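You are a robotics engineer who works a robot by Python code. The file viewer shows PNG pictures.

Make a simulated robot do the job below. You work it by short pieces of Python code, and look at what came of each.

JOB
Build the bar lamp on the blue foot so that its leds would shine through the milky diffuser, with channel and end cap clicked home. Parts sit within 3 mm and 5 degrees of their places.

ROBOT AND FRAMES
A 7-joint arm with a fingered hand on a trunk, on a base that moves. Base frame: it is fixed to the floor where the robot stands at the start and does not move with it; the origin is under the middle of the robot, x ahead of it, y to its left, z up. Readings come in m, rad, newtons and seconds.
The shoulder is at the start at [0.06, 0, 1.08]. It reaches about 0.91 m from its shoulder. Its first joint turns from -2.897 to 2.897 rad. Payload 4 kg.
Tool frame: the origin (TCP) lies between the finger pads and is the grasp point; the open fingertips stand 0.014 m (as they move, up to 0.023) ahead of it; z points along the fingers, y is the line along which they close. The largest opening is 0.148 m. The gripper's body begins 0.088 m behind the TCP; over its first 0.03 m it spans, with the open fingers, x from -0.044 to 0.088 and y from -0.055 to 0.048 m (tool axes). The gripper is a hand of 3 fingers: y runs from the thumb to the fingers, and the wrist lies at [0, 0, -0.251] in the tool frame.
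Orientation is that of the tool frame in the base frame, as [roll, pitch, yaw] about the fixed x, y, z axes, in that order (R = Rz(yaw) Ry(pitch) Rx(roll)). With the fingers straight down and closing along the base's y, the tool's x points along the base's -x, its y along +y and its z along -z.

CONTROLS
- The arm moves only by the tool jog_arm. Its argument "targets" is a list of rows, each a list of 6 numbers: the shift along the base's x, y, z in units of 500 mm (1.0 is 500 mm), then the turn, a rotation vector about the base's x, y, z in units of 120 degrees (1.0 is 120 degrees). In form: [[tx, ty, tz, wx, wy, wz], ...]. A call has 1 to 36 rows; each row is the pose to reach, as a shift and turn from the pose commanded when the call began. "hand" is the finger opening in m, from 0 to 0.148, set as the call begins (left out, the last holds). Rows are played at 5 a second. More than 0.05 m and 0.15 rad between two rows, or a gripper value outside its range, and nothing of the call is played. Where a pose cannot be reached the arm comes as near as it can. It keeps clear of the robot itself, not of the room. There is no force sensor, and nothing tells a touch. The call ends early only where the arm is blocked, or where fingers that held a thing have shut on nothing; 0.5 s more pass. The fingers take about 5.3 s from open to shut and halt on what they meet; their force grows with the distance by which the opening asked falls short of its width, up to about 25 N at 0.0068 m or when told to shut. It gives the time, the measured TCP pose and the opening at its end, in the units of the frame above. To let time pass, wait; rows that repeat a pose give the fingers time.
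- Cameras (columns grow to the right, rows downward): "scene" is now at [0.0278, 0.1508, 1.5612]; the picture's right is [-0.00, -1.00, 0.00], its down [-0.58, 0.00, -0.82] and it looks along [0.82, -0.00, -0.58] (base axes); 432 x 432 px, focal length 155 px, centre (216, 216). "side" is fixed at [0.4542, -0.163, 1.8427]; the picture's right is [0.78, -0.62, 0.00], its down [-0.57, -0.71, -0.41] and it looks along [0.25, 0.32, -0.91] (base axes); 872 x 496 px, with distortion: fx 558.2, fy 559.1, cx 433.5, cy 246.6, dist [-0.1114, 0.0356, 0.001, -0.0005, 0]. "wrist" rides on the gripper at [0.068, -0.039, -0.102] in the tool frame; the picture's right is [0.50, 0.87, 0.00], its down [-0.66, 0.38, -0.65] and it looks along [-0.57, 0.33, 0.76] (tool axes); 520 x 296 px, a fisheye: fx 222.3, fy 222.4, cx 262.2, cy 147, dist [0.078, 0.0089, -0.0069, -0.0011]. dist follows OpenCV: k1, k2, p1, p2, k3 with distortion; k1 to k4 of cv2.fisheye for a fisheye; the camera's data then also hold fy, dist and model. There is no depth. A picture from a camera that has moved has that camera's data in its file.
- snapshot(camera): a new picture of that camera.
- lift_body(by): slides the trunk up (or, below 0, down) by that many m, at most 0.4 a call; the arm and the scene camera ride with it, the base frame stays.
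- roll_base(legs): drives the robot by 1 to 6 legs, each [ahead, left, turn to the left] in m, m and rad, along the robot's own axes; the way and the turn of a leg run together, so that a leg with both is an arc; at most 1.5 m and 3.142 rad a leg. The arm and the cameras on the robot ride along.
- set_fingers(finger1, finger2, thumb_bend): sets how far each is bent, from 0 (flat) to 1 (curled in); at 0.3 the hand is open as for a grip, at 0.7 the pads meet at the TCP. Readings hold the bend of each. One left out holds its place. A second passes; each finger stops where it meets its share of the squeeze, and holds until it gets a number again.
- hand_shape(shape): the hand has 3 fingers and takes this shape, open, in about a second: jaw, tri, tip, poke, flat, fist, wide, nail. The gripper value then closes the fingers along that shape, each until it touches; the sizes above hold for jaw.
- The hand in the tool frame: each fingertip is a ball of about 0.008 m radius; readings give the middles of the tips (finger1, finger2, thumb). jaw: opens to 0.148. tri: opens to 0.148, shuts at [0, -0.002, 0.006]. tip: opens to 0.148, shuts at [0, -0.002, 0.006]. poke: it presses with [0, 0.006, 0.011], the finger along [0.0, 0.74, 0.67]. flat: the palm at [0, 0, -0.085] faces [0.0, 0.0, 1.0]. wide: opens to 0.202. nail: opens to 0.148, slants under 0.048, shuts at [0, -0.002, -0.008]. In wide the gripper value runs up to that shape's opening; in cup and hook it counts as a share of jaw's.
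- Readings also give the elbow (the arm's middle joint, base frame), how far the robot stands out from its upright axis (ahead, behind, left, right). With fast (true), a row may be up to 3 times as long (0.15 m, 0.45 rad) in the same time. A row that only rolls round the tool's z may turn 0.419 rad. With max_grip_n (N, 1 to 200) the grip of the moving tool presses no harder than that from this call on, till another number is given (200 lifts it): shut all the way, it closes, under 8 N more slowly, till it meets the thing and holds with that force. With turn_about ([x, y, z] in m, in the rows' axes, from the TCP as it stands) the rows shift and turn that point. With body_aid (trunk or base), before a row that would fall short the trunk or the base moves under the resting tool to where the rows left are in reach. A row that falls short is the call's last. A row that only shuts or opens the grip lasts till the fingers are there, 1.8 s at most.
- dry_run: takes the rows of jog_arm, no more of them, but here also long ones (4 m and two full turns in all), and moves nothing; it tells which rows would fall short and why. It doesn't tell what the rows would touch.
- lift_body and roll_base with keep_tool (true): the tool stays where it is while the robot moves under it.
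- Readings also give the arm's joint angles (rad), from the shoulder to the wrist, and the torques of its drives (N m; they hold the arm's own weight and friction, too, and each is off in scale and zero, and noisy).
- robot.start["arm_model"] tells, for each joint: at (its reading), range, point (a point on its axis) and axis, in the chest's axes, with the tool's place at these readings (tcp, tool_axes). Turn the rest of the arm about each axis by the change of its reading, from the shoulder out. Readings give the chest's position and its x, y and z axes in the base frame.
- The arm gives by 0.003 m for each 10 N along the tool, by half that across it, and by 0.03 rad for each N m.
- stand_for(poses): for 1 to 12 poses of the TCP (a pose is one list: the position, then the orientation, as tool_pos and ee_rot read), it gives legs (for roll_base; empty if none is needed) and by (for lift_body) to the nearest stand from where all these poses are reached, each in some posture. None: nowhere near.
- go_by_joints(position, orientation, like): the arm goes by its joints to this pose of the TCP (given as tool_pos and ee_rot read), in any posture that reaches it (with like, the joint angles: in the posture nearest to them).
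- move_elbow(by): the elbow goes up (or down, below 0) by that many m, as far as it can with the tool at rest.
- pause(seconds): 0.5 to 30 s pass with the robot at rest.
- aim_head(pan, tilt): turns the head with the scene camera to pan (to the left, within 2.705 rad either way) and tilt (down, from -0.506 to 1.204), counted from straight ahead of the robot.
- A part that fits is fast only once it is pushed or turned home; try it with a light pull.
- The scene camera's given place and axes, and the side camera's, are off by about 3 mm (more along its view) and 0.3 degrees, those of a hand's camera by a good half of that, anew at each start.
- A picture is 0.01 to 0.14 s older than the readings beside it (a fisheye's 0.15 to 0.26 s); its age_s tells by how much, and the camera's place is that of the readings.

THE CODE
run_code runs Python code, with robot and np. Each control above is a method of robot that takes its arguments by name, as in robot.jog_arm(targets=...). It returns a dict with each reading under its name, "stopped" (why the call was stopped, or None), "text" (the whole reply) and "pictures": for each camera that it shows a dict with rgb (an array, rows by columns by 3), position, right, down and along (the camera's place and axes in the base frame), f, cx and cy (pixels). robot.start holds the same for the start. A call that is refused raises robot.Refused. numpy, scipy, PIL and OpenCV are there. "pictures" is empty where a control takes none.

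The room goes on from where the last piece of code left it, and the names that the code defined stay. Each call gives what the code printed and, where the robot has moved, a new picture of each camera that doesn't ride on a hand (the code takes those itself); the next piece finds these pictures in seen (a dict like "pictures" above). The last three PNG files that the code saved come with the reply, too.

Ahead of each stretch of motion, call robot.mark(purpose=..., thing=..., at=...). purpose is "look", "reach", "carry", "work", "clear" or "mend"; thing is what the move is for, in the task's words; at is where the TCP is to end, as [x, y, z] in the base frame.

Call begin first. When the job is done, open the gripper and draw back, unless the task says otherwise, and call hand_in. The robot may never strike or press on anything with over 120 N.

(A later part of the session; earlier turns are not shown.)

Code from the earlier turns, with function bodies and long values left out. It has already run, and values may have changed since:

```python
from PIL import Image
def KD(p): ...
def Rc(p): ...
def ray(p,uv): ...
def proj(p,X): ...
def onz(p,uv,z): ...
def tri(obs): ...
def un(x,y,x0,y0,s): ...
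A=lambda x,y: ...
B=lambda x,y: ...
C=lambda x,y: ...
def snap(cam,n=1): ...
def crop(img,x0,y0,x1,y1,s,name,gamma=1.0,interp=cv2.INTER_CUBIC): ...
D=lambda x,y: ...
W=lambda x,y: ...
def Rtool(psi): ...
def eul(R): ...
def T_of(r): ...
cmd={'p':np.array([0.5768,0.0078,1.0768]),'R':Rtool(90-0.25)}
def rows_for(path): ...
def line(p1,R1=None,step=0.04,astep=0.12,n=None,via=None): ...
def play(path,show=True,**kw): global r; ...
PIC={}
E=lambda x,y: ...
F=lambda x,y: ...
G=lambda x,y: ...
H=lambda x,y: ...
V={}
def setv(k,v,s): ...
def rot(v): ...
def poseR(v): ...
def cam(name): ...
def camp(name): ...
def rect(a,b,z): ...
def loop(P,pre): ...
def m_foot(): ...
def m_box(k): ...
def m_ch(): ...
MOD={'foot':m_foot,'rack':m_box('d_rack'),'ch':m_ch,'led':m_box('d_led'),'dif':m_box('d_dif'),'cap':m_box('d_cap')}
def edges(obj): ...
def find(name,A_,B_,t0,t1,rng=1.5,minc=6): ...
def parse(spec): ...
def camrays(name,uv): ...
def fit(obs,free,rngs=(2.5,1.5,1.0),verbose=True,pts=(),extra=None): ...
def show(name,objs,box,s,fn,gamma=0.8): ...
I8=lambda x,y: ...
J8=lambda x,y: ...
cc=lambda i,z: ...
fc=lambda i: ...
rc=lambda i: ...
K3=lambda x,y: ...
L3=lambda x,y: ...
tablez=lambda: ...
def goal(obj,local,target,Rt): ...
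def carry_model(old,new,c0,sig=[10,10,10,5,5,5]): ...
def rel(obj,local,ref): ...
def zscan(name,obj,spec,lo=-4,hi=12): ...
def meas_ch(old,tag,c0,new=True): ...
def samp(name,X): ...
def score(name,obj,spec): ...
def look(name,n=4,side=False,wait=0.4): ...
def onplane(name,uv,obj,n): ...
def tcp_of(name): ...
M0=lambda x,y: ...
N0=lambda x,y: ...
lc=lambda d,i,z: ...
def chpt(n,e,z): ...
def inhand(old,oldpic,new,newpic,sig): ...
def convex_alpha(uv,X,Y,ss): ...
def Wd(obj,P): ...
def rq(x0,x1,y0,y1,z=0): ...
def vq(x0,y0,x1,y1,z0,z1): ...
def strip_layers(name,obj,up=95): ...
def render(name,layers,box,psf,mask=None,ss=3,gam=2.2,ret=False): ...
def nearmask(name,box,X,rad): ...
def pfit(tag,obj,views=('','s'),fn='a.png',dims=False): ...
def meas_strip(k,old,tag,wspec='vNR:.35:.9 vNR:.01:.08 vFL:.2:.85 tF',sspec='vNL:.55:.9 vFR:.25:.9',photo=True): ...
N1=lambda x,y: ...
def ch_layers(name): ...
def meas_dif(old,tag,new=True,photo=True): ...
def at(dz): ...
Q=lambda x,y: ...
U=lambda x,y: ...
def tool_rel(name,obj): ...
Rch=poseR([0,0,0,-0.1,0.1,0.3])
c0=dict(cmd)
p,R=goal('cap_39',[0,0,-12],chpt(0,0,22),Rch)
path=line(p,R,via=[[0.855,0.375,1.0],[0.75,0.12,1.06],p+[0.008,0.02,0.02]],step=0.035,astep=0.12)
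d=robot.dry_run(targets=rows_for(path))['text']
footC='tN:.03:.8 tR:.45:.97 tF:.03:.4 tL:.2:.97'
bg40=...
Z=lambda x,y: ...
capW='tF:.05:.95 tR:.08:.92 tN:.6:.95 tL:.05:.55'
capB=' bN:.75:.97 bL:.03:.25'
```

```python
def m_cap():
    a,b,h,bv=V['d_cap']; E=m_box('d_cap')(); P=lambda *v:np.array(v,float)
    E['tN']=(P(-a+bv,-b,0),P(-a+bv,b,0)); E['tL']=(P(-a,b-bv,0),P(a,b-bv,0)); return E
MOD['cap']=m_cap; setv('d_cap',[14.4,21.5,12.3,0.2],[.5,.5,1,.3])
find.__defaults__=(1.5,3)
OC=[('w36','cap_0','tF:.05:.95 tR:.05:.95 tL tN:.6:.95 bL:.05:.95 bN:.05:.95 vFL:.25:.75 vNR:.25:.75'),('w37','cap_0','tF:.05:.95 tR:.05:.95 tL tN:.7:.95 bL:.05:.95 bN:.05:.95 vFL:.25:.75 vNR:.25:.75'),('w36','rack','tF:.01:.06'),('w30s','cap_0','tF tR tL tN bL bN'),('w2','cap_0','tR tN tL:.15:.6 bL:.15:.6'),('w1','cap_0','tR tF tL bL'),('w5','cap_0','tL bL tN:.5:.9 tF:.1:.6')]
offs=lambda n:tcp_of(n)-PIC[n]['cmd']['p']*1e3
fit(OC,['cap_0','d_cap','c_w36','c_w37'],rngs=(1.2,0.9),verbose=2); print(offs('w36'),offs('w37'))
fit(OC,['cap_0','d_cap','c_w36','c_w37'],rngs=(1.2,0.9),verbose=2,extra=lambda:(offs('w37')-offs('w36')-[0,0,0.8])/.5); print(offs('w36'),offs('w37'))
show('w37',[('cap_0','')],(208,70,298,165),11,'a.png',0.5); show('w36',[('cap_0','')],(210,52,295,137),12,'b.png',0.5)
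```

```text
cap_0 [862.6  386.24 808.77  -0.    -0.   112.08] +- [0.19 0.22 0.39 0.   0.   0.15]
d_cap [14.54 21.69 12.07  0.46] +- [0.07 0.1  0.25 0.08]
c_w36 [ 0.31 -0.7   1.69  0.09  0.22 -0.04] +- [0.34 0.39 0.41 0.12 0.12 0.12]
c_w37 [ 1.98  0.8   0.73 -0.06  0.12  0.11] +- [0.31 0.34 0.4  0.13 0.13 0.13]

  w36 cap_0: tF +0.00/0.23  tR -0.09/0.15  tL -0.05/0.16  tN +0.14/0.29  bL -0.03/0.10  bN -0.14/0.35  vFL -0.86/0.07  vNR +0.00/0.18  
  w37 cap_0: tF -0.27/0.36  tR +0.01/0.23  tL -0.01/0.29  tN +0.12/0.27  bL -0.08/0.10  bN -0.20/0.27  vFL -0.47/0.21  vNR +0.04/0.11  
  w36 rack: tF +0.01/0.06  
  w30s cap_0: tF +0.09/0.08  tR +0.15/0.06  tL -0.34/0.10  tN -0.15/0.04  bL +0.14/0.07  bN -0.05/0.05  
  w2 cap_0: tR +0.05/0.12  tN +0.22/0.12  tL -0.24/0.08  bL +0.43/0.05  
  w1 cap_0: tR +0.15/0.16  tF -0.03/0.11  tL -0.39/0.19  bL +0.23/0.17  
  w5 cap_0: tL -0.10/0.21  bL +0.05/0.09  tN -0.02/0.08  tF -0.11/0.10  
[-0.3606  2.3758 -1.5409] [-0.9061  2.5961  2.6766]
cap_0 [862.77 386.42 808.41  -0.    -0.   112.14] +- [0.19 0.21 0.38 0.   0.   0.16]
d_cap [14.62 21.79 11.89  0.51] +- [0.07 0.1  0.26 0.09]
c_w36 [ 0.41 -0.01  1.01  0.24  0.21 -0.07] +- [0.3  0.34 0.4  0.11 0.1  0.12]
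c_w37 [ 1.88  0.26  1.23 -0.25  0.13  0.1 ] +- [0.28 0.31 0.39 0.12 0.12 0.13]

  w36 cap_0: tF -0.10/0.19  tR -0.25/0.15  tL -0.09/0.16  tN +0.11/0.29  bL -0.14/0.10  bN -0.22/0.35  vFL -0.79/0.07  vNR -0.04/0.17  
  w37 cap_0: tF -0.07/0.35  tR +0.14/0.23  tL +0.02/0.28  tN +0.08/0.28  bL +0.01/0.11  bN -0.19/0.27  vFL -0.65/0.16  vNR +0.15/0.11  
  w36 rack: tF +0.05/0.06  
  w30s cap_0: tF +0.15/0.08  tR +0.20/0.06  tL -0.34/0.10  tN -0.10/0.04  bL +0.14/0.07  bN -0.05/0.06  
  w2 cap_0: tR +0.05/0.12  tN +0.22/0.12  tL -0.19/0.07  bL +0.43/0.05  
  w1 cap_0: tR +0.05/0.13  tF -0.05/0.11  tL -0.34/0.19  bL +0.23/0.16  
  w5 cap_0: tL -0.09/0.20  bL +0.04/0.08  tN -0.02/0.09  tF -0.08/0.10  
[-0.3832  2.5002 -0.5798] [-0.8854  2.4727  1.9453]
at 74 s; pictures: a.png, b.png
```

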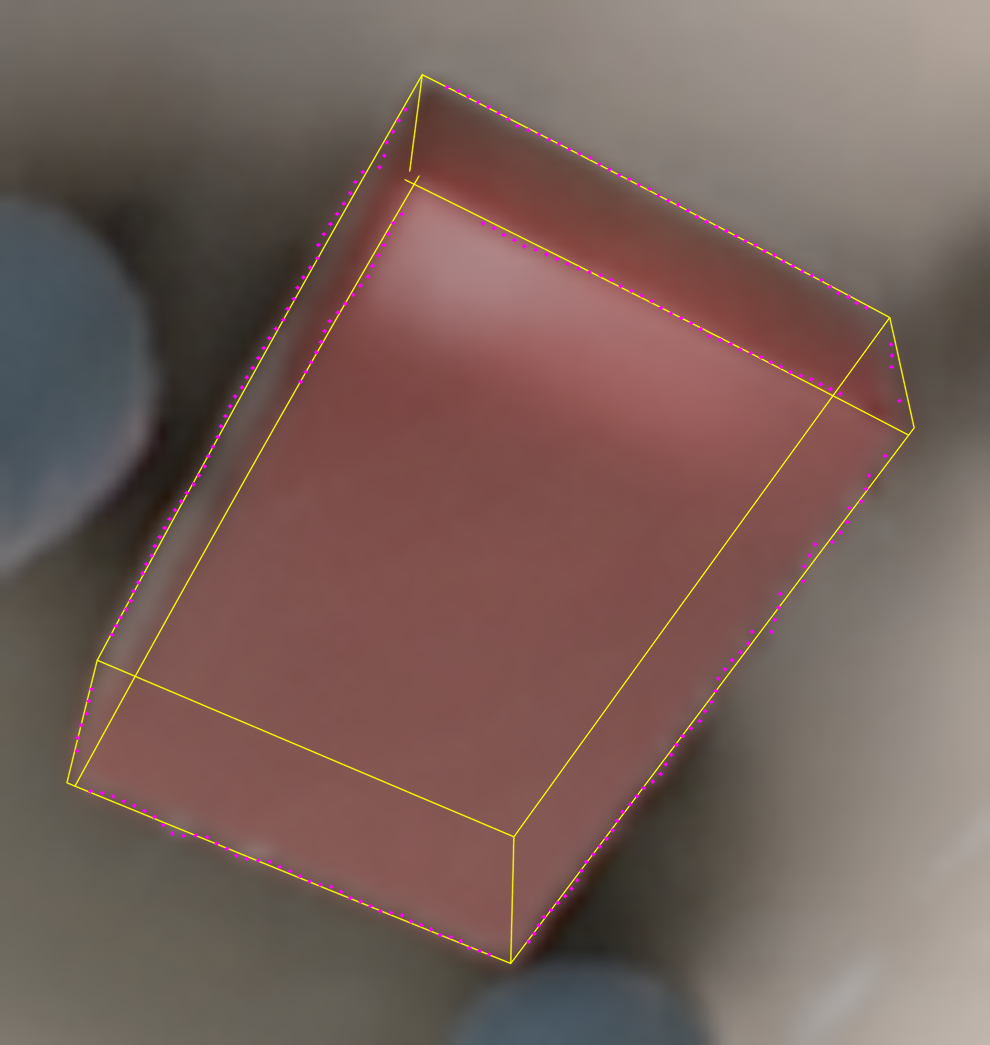

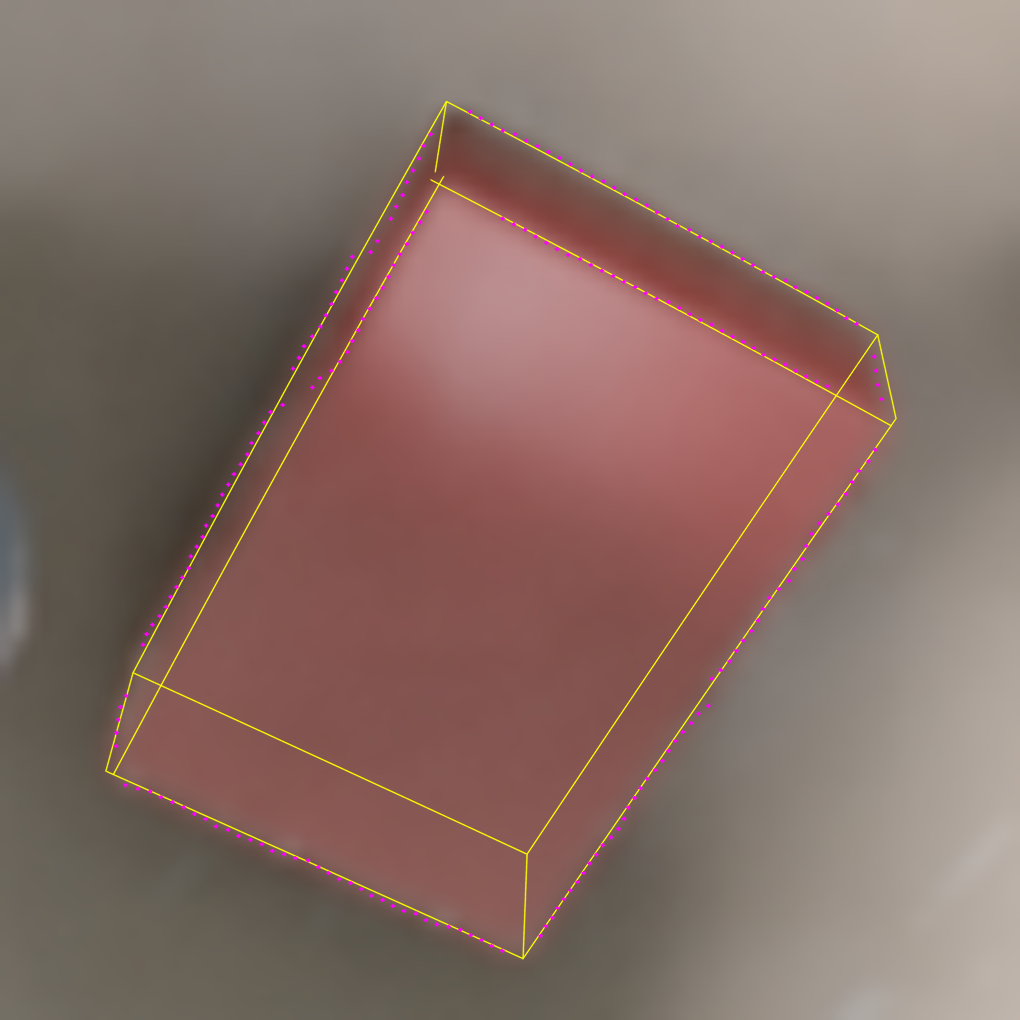

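```python
setv('d_cap',[14.52,21.67,12.0,0.46],[.1,.1,.3,.1])
bg40=[('w40','foot',footC),('w40','ch_F','vNR:.2:.5 vNR:.6:.9 vNL:.1:.95 vFL:.1:.55 vFL:.85:.98 vlL:.1:.95 lipL:.3:.8 tL:.05:.3 tL:.75:.95 bN')]
fit(bg40,['c_w40'],rngs=(1.2,1),verbose=2); print(offs('w40'))
for nm,sp in(('top',capW),('all',capW+capB),('sil','tF:.05:.95 tR:.08:.92'+capB)):
    fit([('w40','cap_40',sp)],['cap_40'],rngs=(1.2,1),verbose=2); print(nm,rel('cap_40',[0,0,-12],'ch_F'))
fit([('w39','cap_39','tF:.05:.95 tR:.08:.92 bN:.6:.95 bL:.05:.5')],['cap_39'],rngs=(1.2,1),verbose=2); print(tool_rel('w39','cap_39'))
fit([('w40','cap_40',capW+capB)],['cap_40'],rngs=(1.2,1),verbose=0); print(tool_rel('w40','cap_40'))
show('w40',[('cap_40',''),('ch_F','tN tL vNR vNL vFL bN bL')],(205,70,300,170),11,'a.png',0.6)
show('w40s',[('cap_40',''),('ch_F','tN tR vNR vFR')],(482,295,514,322),30,'b.png',0.5)
a=crop(PIC['w39']['avg'],185,70,335,200,6,None,.7); b=crop(PIC['w40']['avg'],185,70,335,200,6,None,.7); Image.fromarray(a//2+b//2).save('c.png')
```

```text
c_w40 [ 2.54  2.5  -0.83  0.26  0.35 -0.18] +- [0.19 0.17 0.41 0.05 0.07 0.08]

  w40 foot: tN +0.19/0.07  tR -0.13/0.20  tF +0.14/0.13  tL +0.09/0.09  
  w40 ch_F: vNR -0.34/0.15  vNR -0.09/0.38  vNL +0.38/0.21  vFL +0.14/0.40  vFL +0.10/0.14  vlL +0.24/0.22  lipL -0.16/0.12  tL -0.31/0.28  tL +0.24/0.13  bN -0.09/0.04  
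[0.4537 0.1309 2.8287]
cap_40 [ 701.52    1.41 1026.54   -3.38    1.75    2.29] +- [0.31 0.27 0.54 0.49 0.5  0.26]

  w40 cap_40: tF +0.01/0.19  tR -0.04/0.10  tN +0.01/0.14  tL +0.02/0.20  
top (array([ 0.63,  0.23, 20.84]), array([-3.22,  1.64,  1.75]))
cap_40 [ 701.4     1.53 1026.78   -3.36    2.23    2.59] +- [0.15 0.12 0.27 0.31 0.33 0.22]

  w40 cap_40: tF -0.06/0.20  tR +0.04/0.19  tN +0.05/0.23  tL -0.04/0.15  bN -0.20/0.26  bL +0.08/0.11  
all (array([ 0.4 ,  0.36, 21.09]), array([-3.18,  2.13,  2.05]))
cap_40 [ 701.07    1.3  1026.79   -2.32    0.22    2.93] +- [0.18 0.13 0.29 0.6  0.79 0.27]

  w40 cap_40: tF -0.00/0.20  tR -0.00/0.06  bN -0.03/0.25  bL -0.04/0.11  
sil (array([ 0.5 ,  0.35, 21.08]), array([-2.19,  0.09,  2.39]))
cap_39 [866.63 389.09 852.32  -0.45   0.35  93.14] +- [0.12 0.18 0.28 0.76 0.54 0.28]

  w39 cap_39: tF -0.04/0.26  tR +0.00/0.07  bN -0.03/0.33  bL +0.00/0.26  
[[  7.1  26.9  -2. ]
 [ 20.9 -11.9  -2.9]
 [-19.5  -2.   -3.1]]
[[  6.9  28.5   1.2]
 [ 19.5 -14.4  -1.2]
 [-22.8  -2.9  -3.2]]
at 74 s; pictures: a.png, b.png, c.png
```

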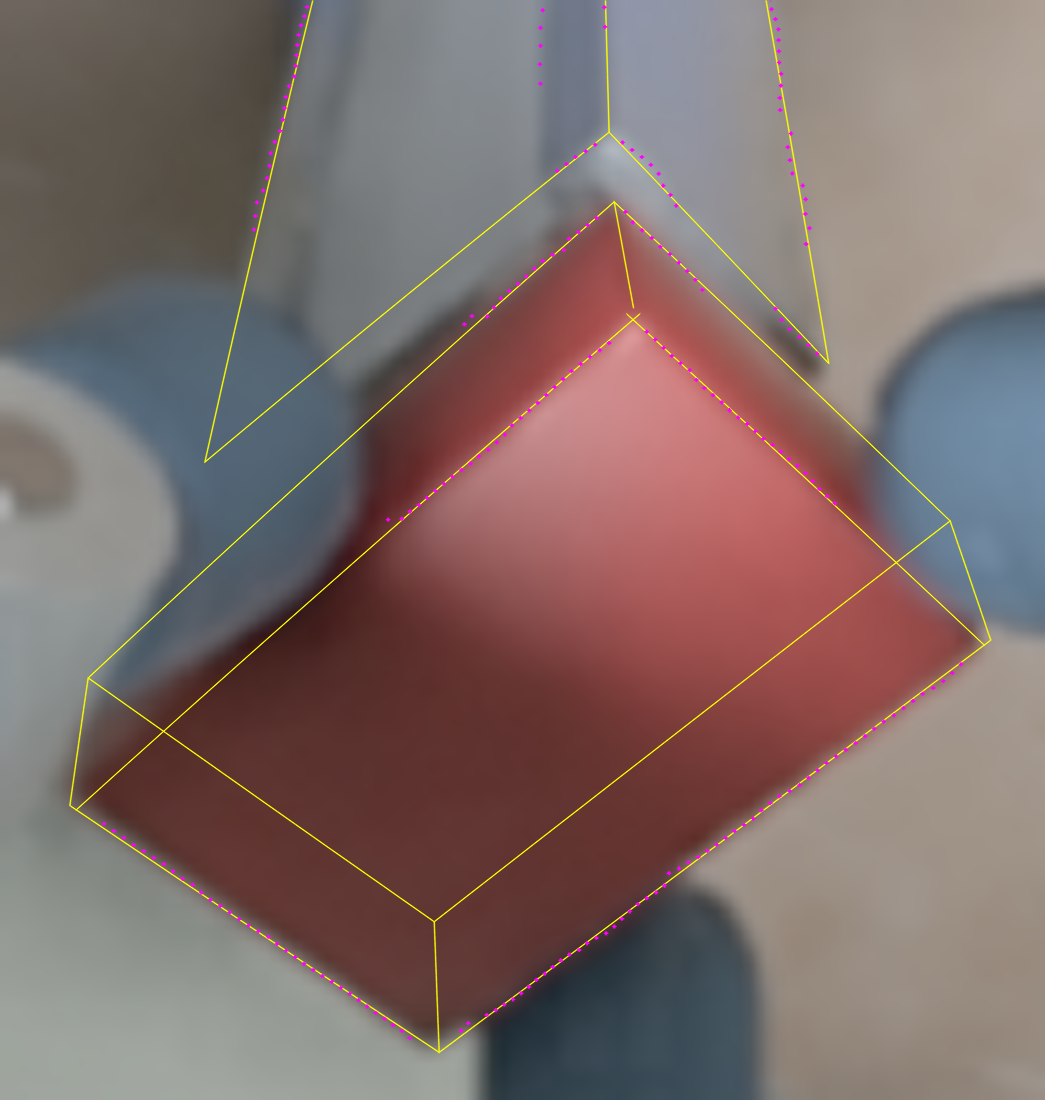

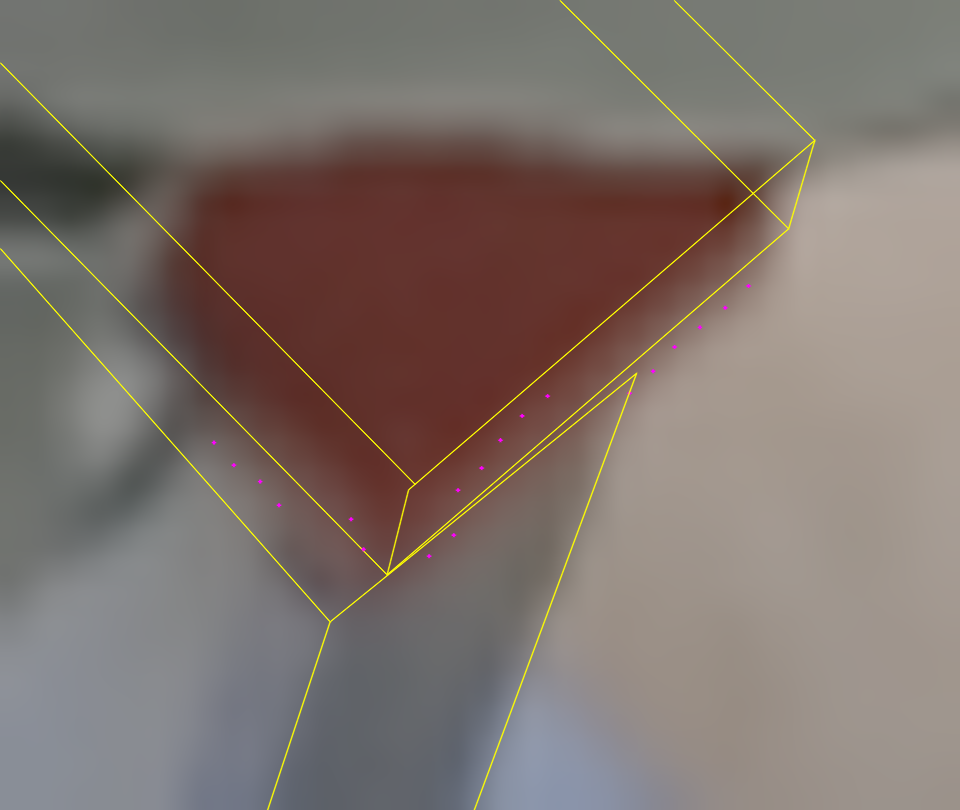

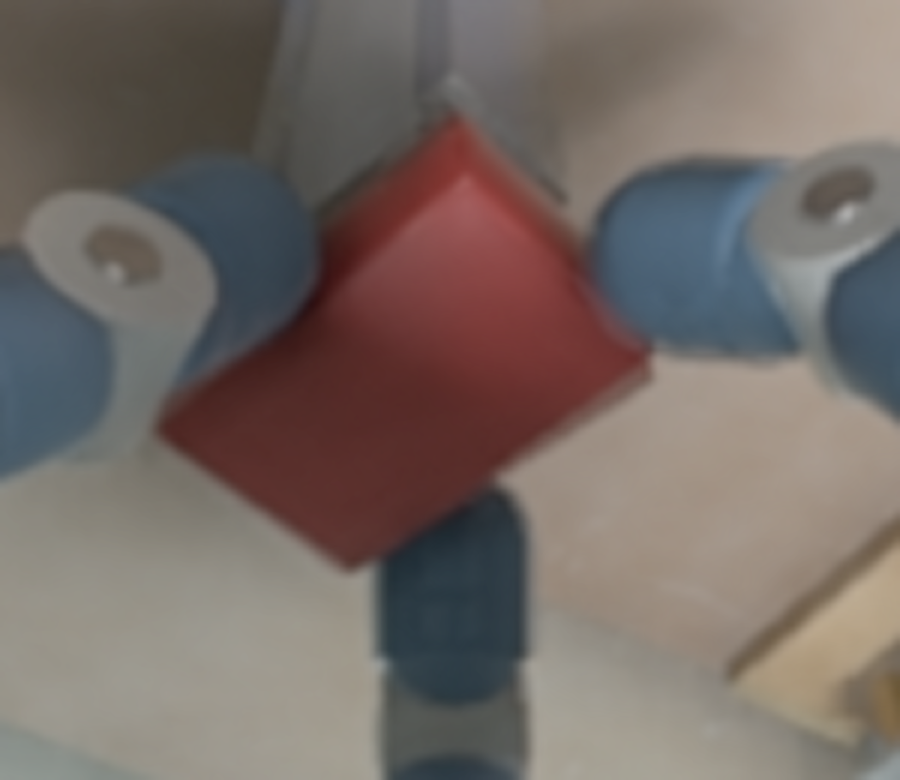

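```python
V['cap_40'][3:]=[-2.95,1.5,2.6]
c0=dict(cmd); p,R=goal('cap_40',[0,0,-12],chpt(-0.3,0.3,6.5),poseR([0,0,0,-0.1,0.1,0.45])); print(p)
play(line(p,R,step=0.006))
w=look('w41',8,side=True)
chLow='vNR:.2:.5 vNR:.6:.85 vNL:.1:.9 vFL:.1:.55 vFL:.8:.9 vlL:.1:.9 bN'
def meas_cap(old,tag):
    n='w'+tag; o='cap_'+tag
    fit([(n,'foot',footC)],['c_'+n],rngs=(2,1),verbose=0); fit([(n,'foot',footC),(n,'ch_F',chLow)],['c_'+n],rngs=(1.5,1),verbose=2); print('free off',offs(n))
    fit([(n,'foot',footC),(n,'ch_F',chLow)],['c_'+n],rngs=(1,),verbose=0,extra=lambda:(offs(n)-offs('w40'))/.3); print('tied off',offs(n))
    inhand('cap_'+old,'w'+old,o,n,[3,3,3,3,3,3]); print('by hand',rel(o,[0,0,-12],'ch_F'))
    fit([(n,o,capW+capB)],[o],rngs=(2,1.2,1),verbose=2); print('wrist',rel(o,[0,0,-12],'ch_F')); print(tool_rel(n,o))
    show(n,[(o,''),('ch_F','tN tL vNR vNL vFL bN bL')],(205,50,300,170),9,'a.png',0.6)
    show(n+'s',[(o,''),('ch_F','tN tR vNR vFR')],(478,295,512,325),28,'b.png',0.5)
    crop(PIC[n+'s']['avg'],478,295,512,325,28,'c.png',0.5)
meas_cap('40','41')
```

```text
[0.7007 0.005  1.0145]
t 75.5 stopped None cmd [0.7007 0.005  1.0145] err mm [-0.5  0.1  0.8] deg [ 0.09 -0.01 -0.19] gap 0.0366 
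 q [0.176, 0.152, -0.236, 1.983, 0.115, 0.997, -0.775] tau [0.18, -9.75, 0.03, -5.7, 0.02, 0.18, 0.08] 
 tips [[0.0233, 0.0131, 0.0056], [-0.0229, 0.0134, 0.0059], [0.001, -0.0248, 0.0048]] bend [0.6, 0.6, 0.6] trunk [-0.515, 0.075]
c_w41 [-0.54  0.62  0.01  0.16 -0.01 -0.16] +- [0.22 0.53 0.36 0.09 0.07 0.08]

  w41 foot: tN +0.10/0.06  tR -0.07/0.17  tF +0.14/0.16  tL +0.09/0.08  
  w41 ch_F: vNR -0.23/0.16  vNR -0.09/0.37  vNL +0.06/0.12  vFL -0.04/0.27  vFL +0.19/0.14  vlL +0.25/0.17  bN -0.04/0.08  
free off [-0.0343 -0.9711  3.2214]
tied off [ 0.0644 -0.5222  2.9173]
by hand (array([-1.73, -0.76,  6.27]), array([ 0.02,  0.19, -0.63]))
cap_41 [ 699.09    0.01 1011.46   -4.05    4.1     0.52] +- [0.17 0.13 0.31 0.37 0.34 0.23]

  w41 cap_41: tF -0.09/0.29  tR +0.15/0.27  tN +0.10/0.14  tL -0.05/0.10  bN -0.22/0.11  bL +0.20/0.30  
wrist (array([-2.26, -1.25,  5.79]), array([-3.89,  3.94, -0.02]))
[[  7.5  30.6   4.5]
 [ 21.3 -13.3   0.6]
 [-22.1  -1.4  -1.8]]
at 75 s; pictures: scene, side, a.png, b.png, c.png
```

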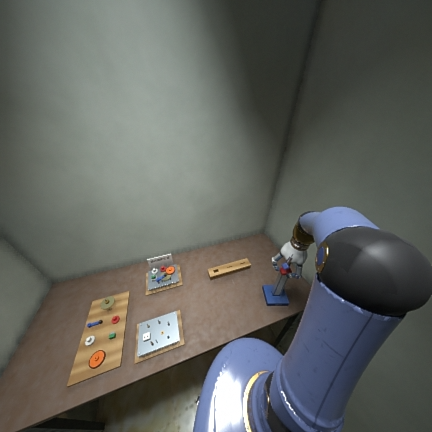

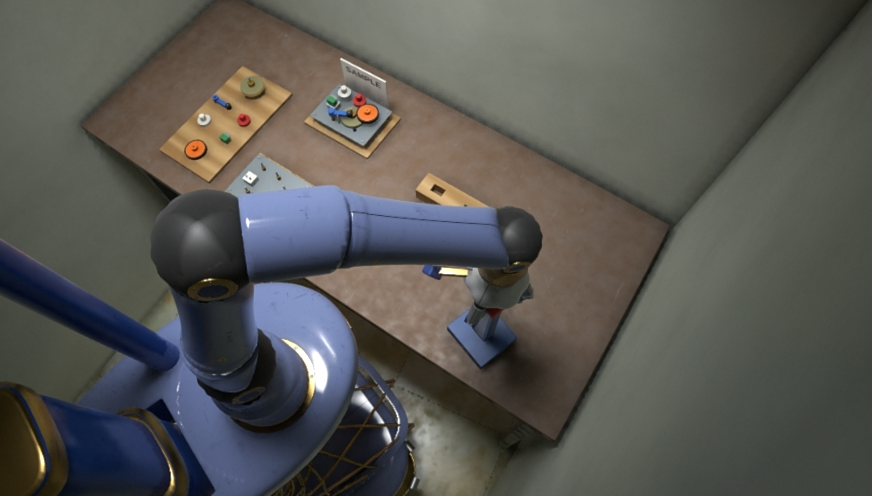

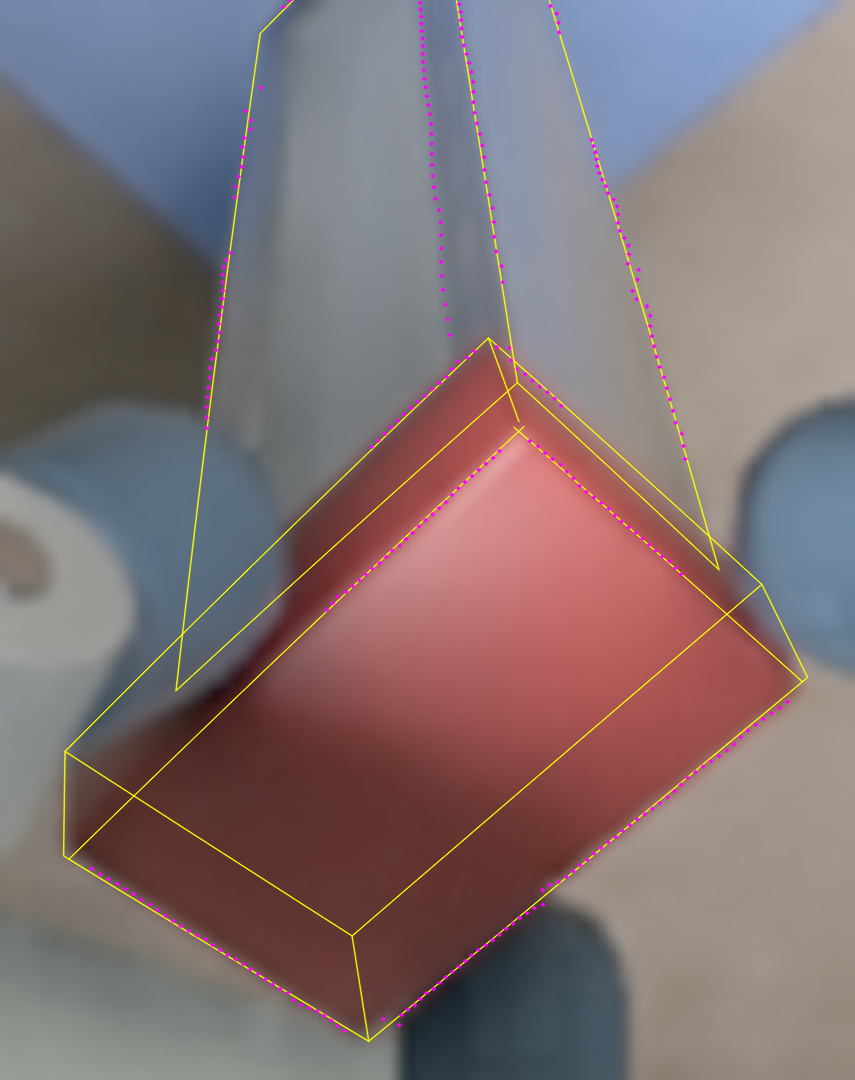

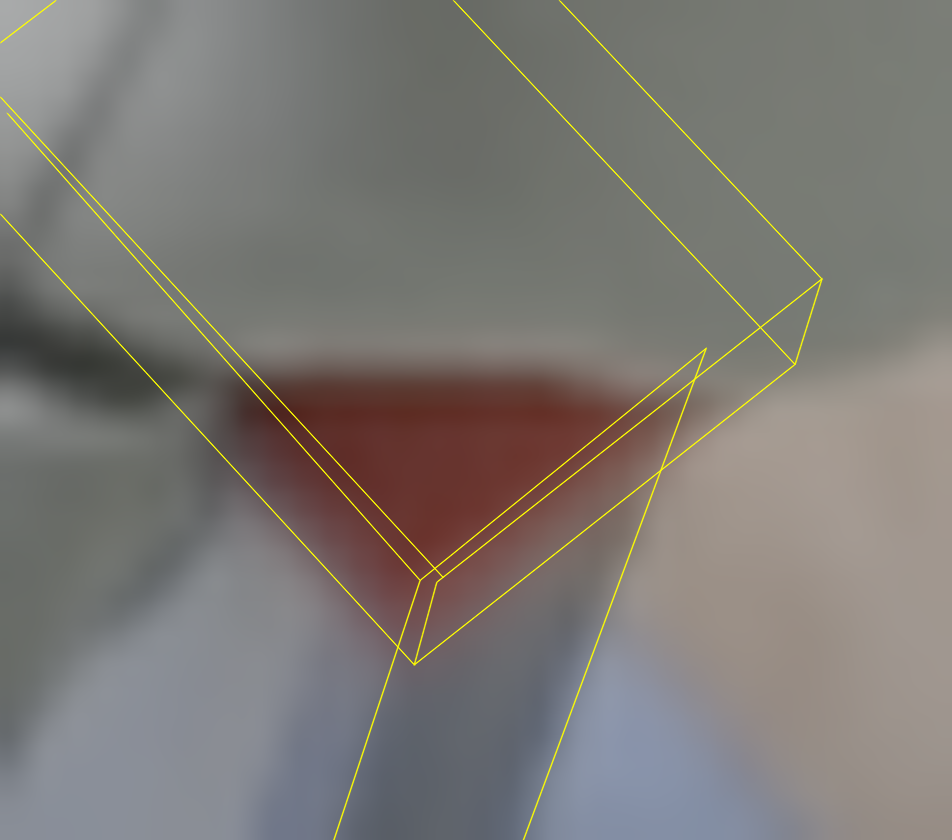

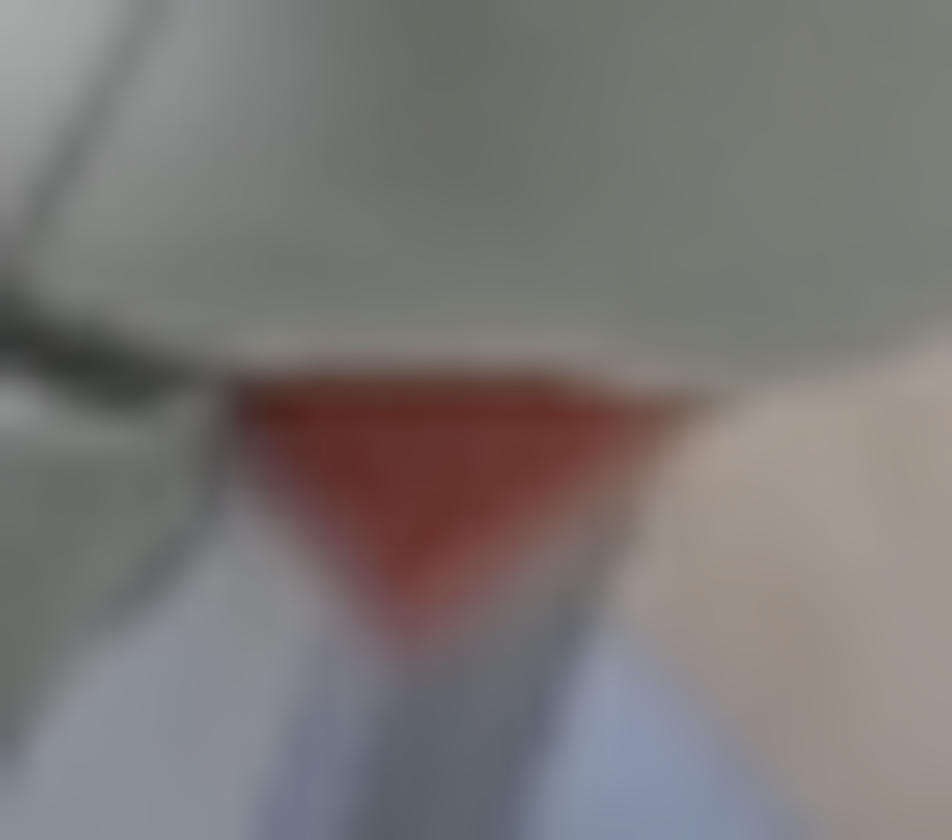

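```python
robot.mark(purpose="work",thing="end cap",at=[0.7035,0.0065,1.0])
play([(cmd['p']+np.array(d)/1e3,cmd['R']) for d in([2.9,1.7,0.2],[3.0,1.8,-1.0],[3.0,1.8,-3.0])])
w=look('w42',8,side=True,wait=0.1)
meas_cap('41','42')
```

```text
t 76.6 stopped None cmd [0.7037 0.0068 1.0115] err mm [-0.7 -0.4 -0.2] deg [ 0.09 -0.01 -0.19] gap 0.0341 
 q [0.175, 0.164, -0.232, 1.979, 0.119, 0.99, -0.773] tau [-0.16, -9.46, -0.12, -5.42, 0.02, 0.02, 0.09] 
 tips [[0.0226, 0.0123, 0.0048], [-0.0228, 0.0134, 0.0055], [0.0002, -0.0249, 0.0062]] bend [0.61, 0.6, 0.61] trunk [-0.515, 0.075]
c_w42 [ 0.78  0.1  -0.02  0.15 -0.   -0.11] +- [0.21 0.53 0.35 0.1  0.07 0.08]

  w42 foot: tN +0.09/0.06  tR -0.10/0.16  tF +0.07/0.15  tL +0.04/0.05  
  w42 ch_F: vNR -0.29/0.20  vNR +0.00/0.13  vNL +0.05/0.18  vFL -0.04/0.39  vFL +0.19/0.10  vlL +0.19/0.22  bN -0.10/0.05  
free off [-0.3302 -1.1021  2.9886]
tied off [-0.0998 -0.6485  2.8602]
by hand (array([0.71, 0.37, 2.81]), array([-3.94,  3.92,  0.05]))
cap_42 [ 701.88    1.43 1008.04   -3.42    1.5    -0.02] +- [0.15 0.12 0.28 0.36 0.34 0.23]

  w42 cap_42: tF -0.14/0.34  tR +0.10/0.22  tN +0.02/0.12  tL -0.10/0.17  bN -0.23/0.17  bL +0.13/0.10  
wrist (array([1.11, 0.28, 2.35]), array([-3.29,  1.32, -0.56]))
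[[  6.8  30.    4.9]
 [ 21.4 -12.8   0.6]
 [-21.8  -2.   -1.8]]
at 77 s; pictures: scene, side, a.png, b.png, c.png
```

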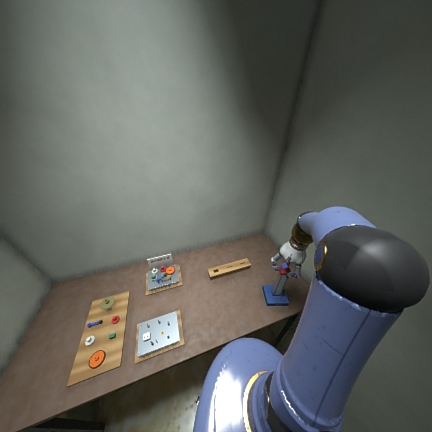

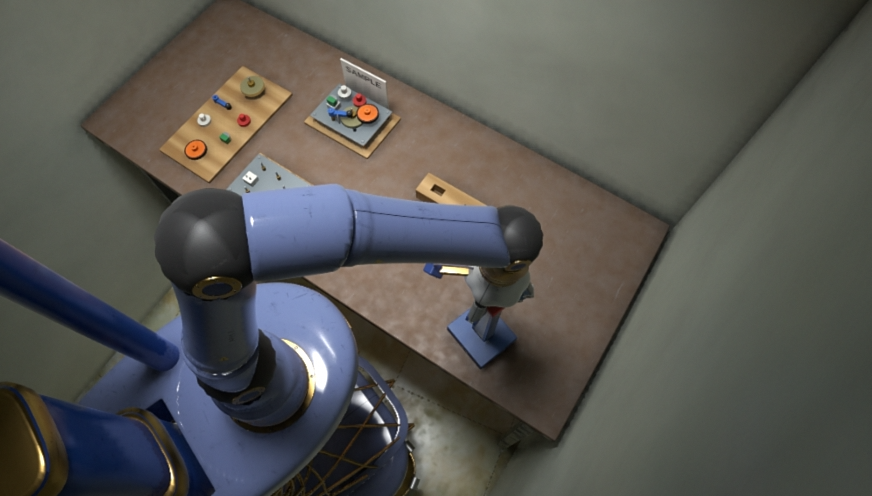

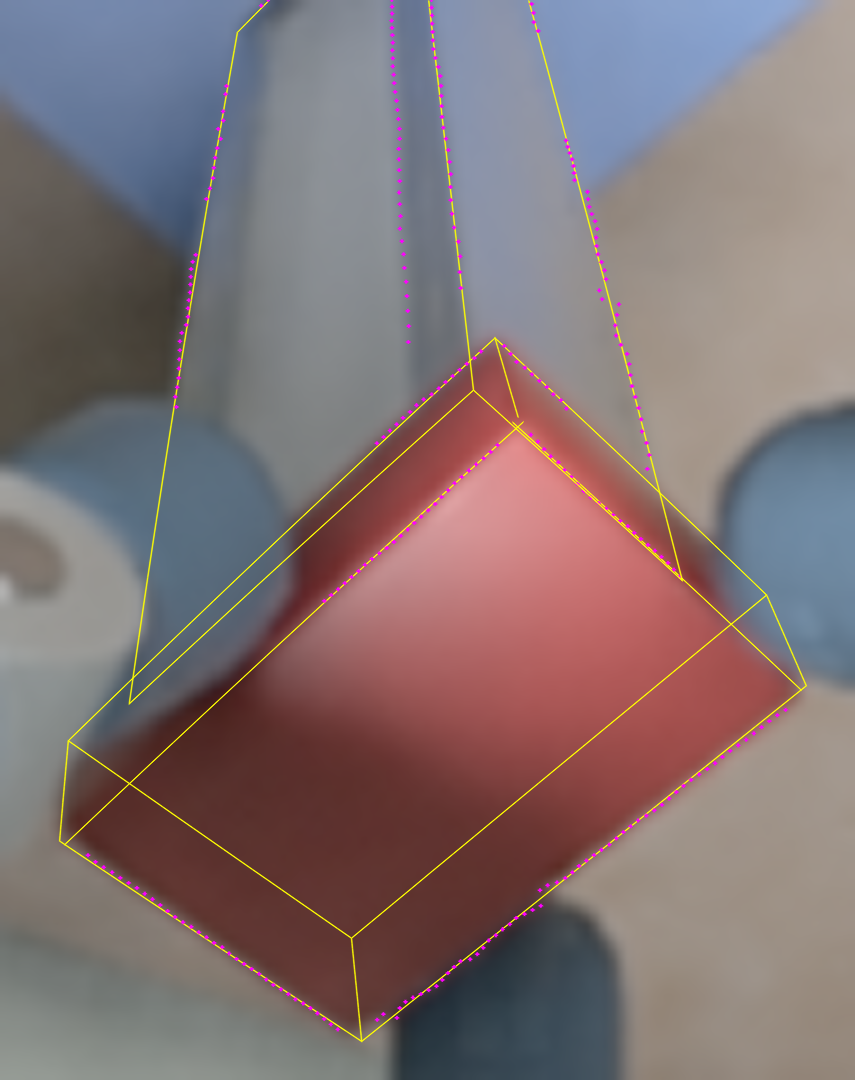

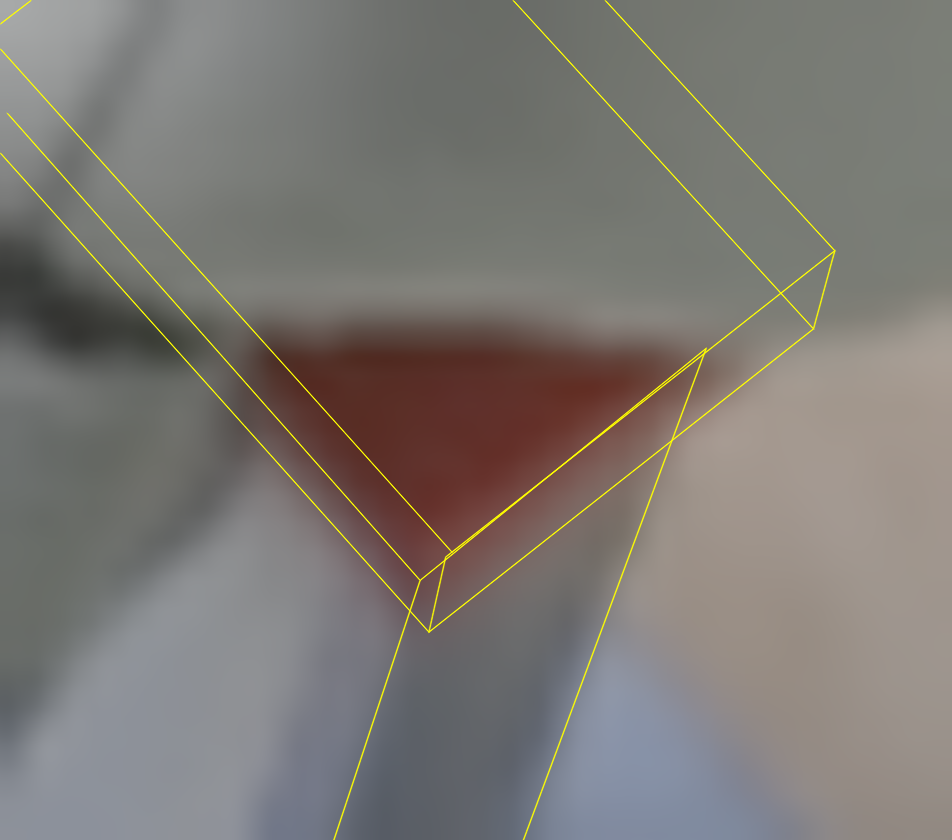

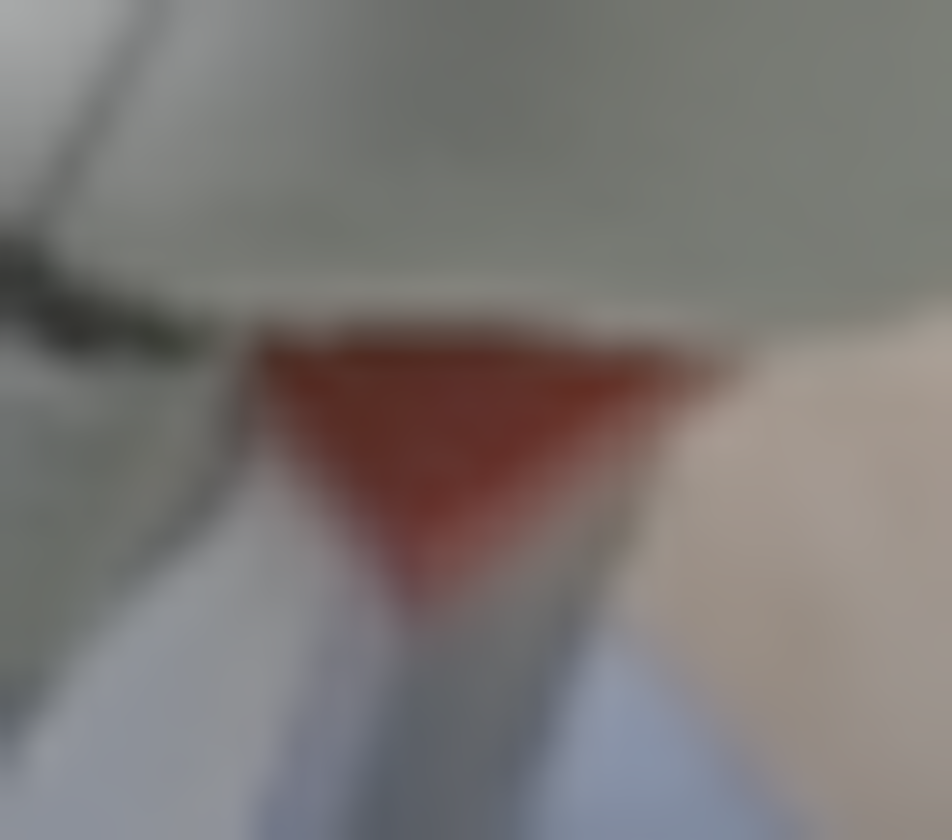

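```python
play([(cmd['p']+np.array(d)/1e3,rot([0,0,0.3])@cmd['R']) for d in([-0.1,0.1,-1.5],[-0.5,0,-2.6],[-0.9,-0.2,-3.7],[-0.9,-0.2,-5.2])])
w=look('w43',8,side=True,wait=0.2)
meas_cap('42','43')
```

```text
t 77.9 stopped None cmd [0.7028 0.0066 1.0063] err mm [-0.3 -0.1  0.9] deg [ 0.13 -0.12  0.07] gap 0.0333 
 q [0.175, 0.171, -0.23, 1.99, 0.12, 0.972, -0.784] tau [-0.35, -9.49, 0.03, -5.65, 0.12, 0.11, 0.12] 
 tips [[0.02, 0.0119, 0.0044], [-0.0206, 0.0127, 0.0055], [0.0002, -0.0248, 0.0061]] bend [0.62, 0.61, 0.61] trunk [-0.515, 0.075]
c_w43 [-0.54  0.73 -0.46  0.12  0.05 -0.09] +- [0.2  0.52 0.34 0.1  0.07 0.08]

  w43 foot: tN +0.05/0.05  tR -0.10/0.14  tF +0.09/0.15  tL +0.09/0.15  
  w43 ch_F: vNR -0.34/0.20  vNR +0.05/0.16  vNL +0.10/0.17  vFL -0.00/0.30  vFL +0.14/0.13  vlL +0.24/0.17  bN -0.09/0.05  
free off [ 0.3499 -0.2181  1.351 ]
tied off [ 0.424  -0.1569  2.3228]
by hand (array([ 1.05,  0.87, -3.39]), array([-3.29,  1.3 ,  0.01]))
cap_43 [ 700.54    3.69 1003.5    -1.39    1.86   -0.03] +- [0.36 0.18 0.64 0.65 0.55 0.57]

  w43 cap_43: tF -0.00/0.43  tN -0.01/0.32  tL -0.00/0.18  bN -0.15/0.54  bL +0.03/0.00  
wrist (array([-0.28,  2.99, -2.2 ]), array([-1.26,  1.67, -0.57]))
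[[  8.   25.6   2.9]
 [ 21.2 -12.7  -0. ]
 [-20.7  -4.1  -3. ]]
at 78 s; pictures: scene, side, a.png, b.png, c.png
```

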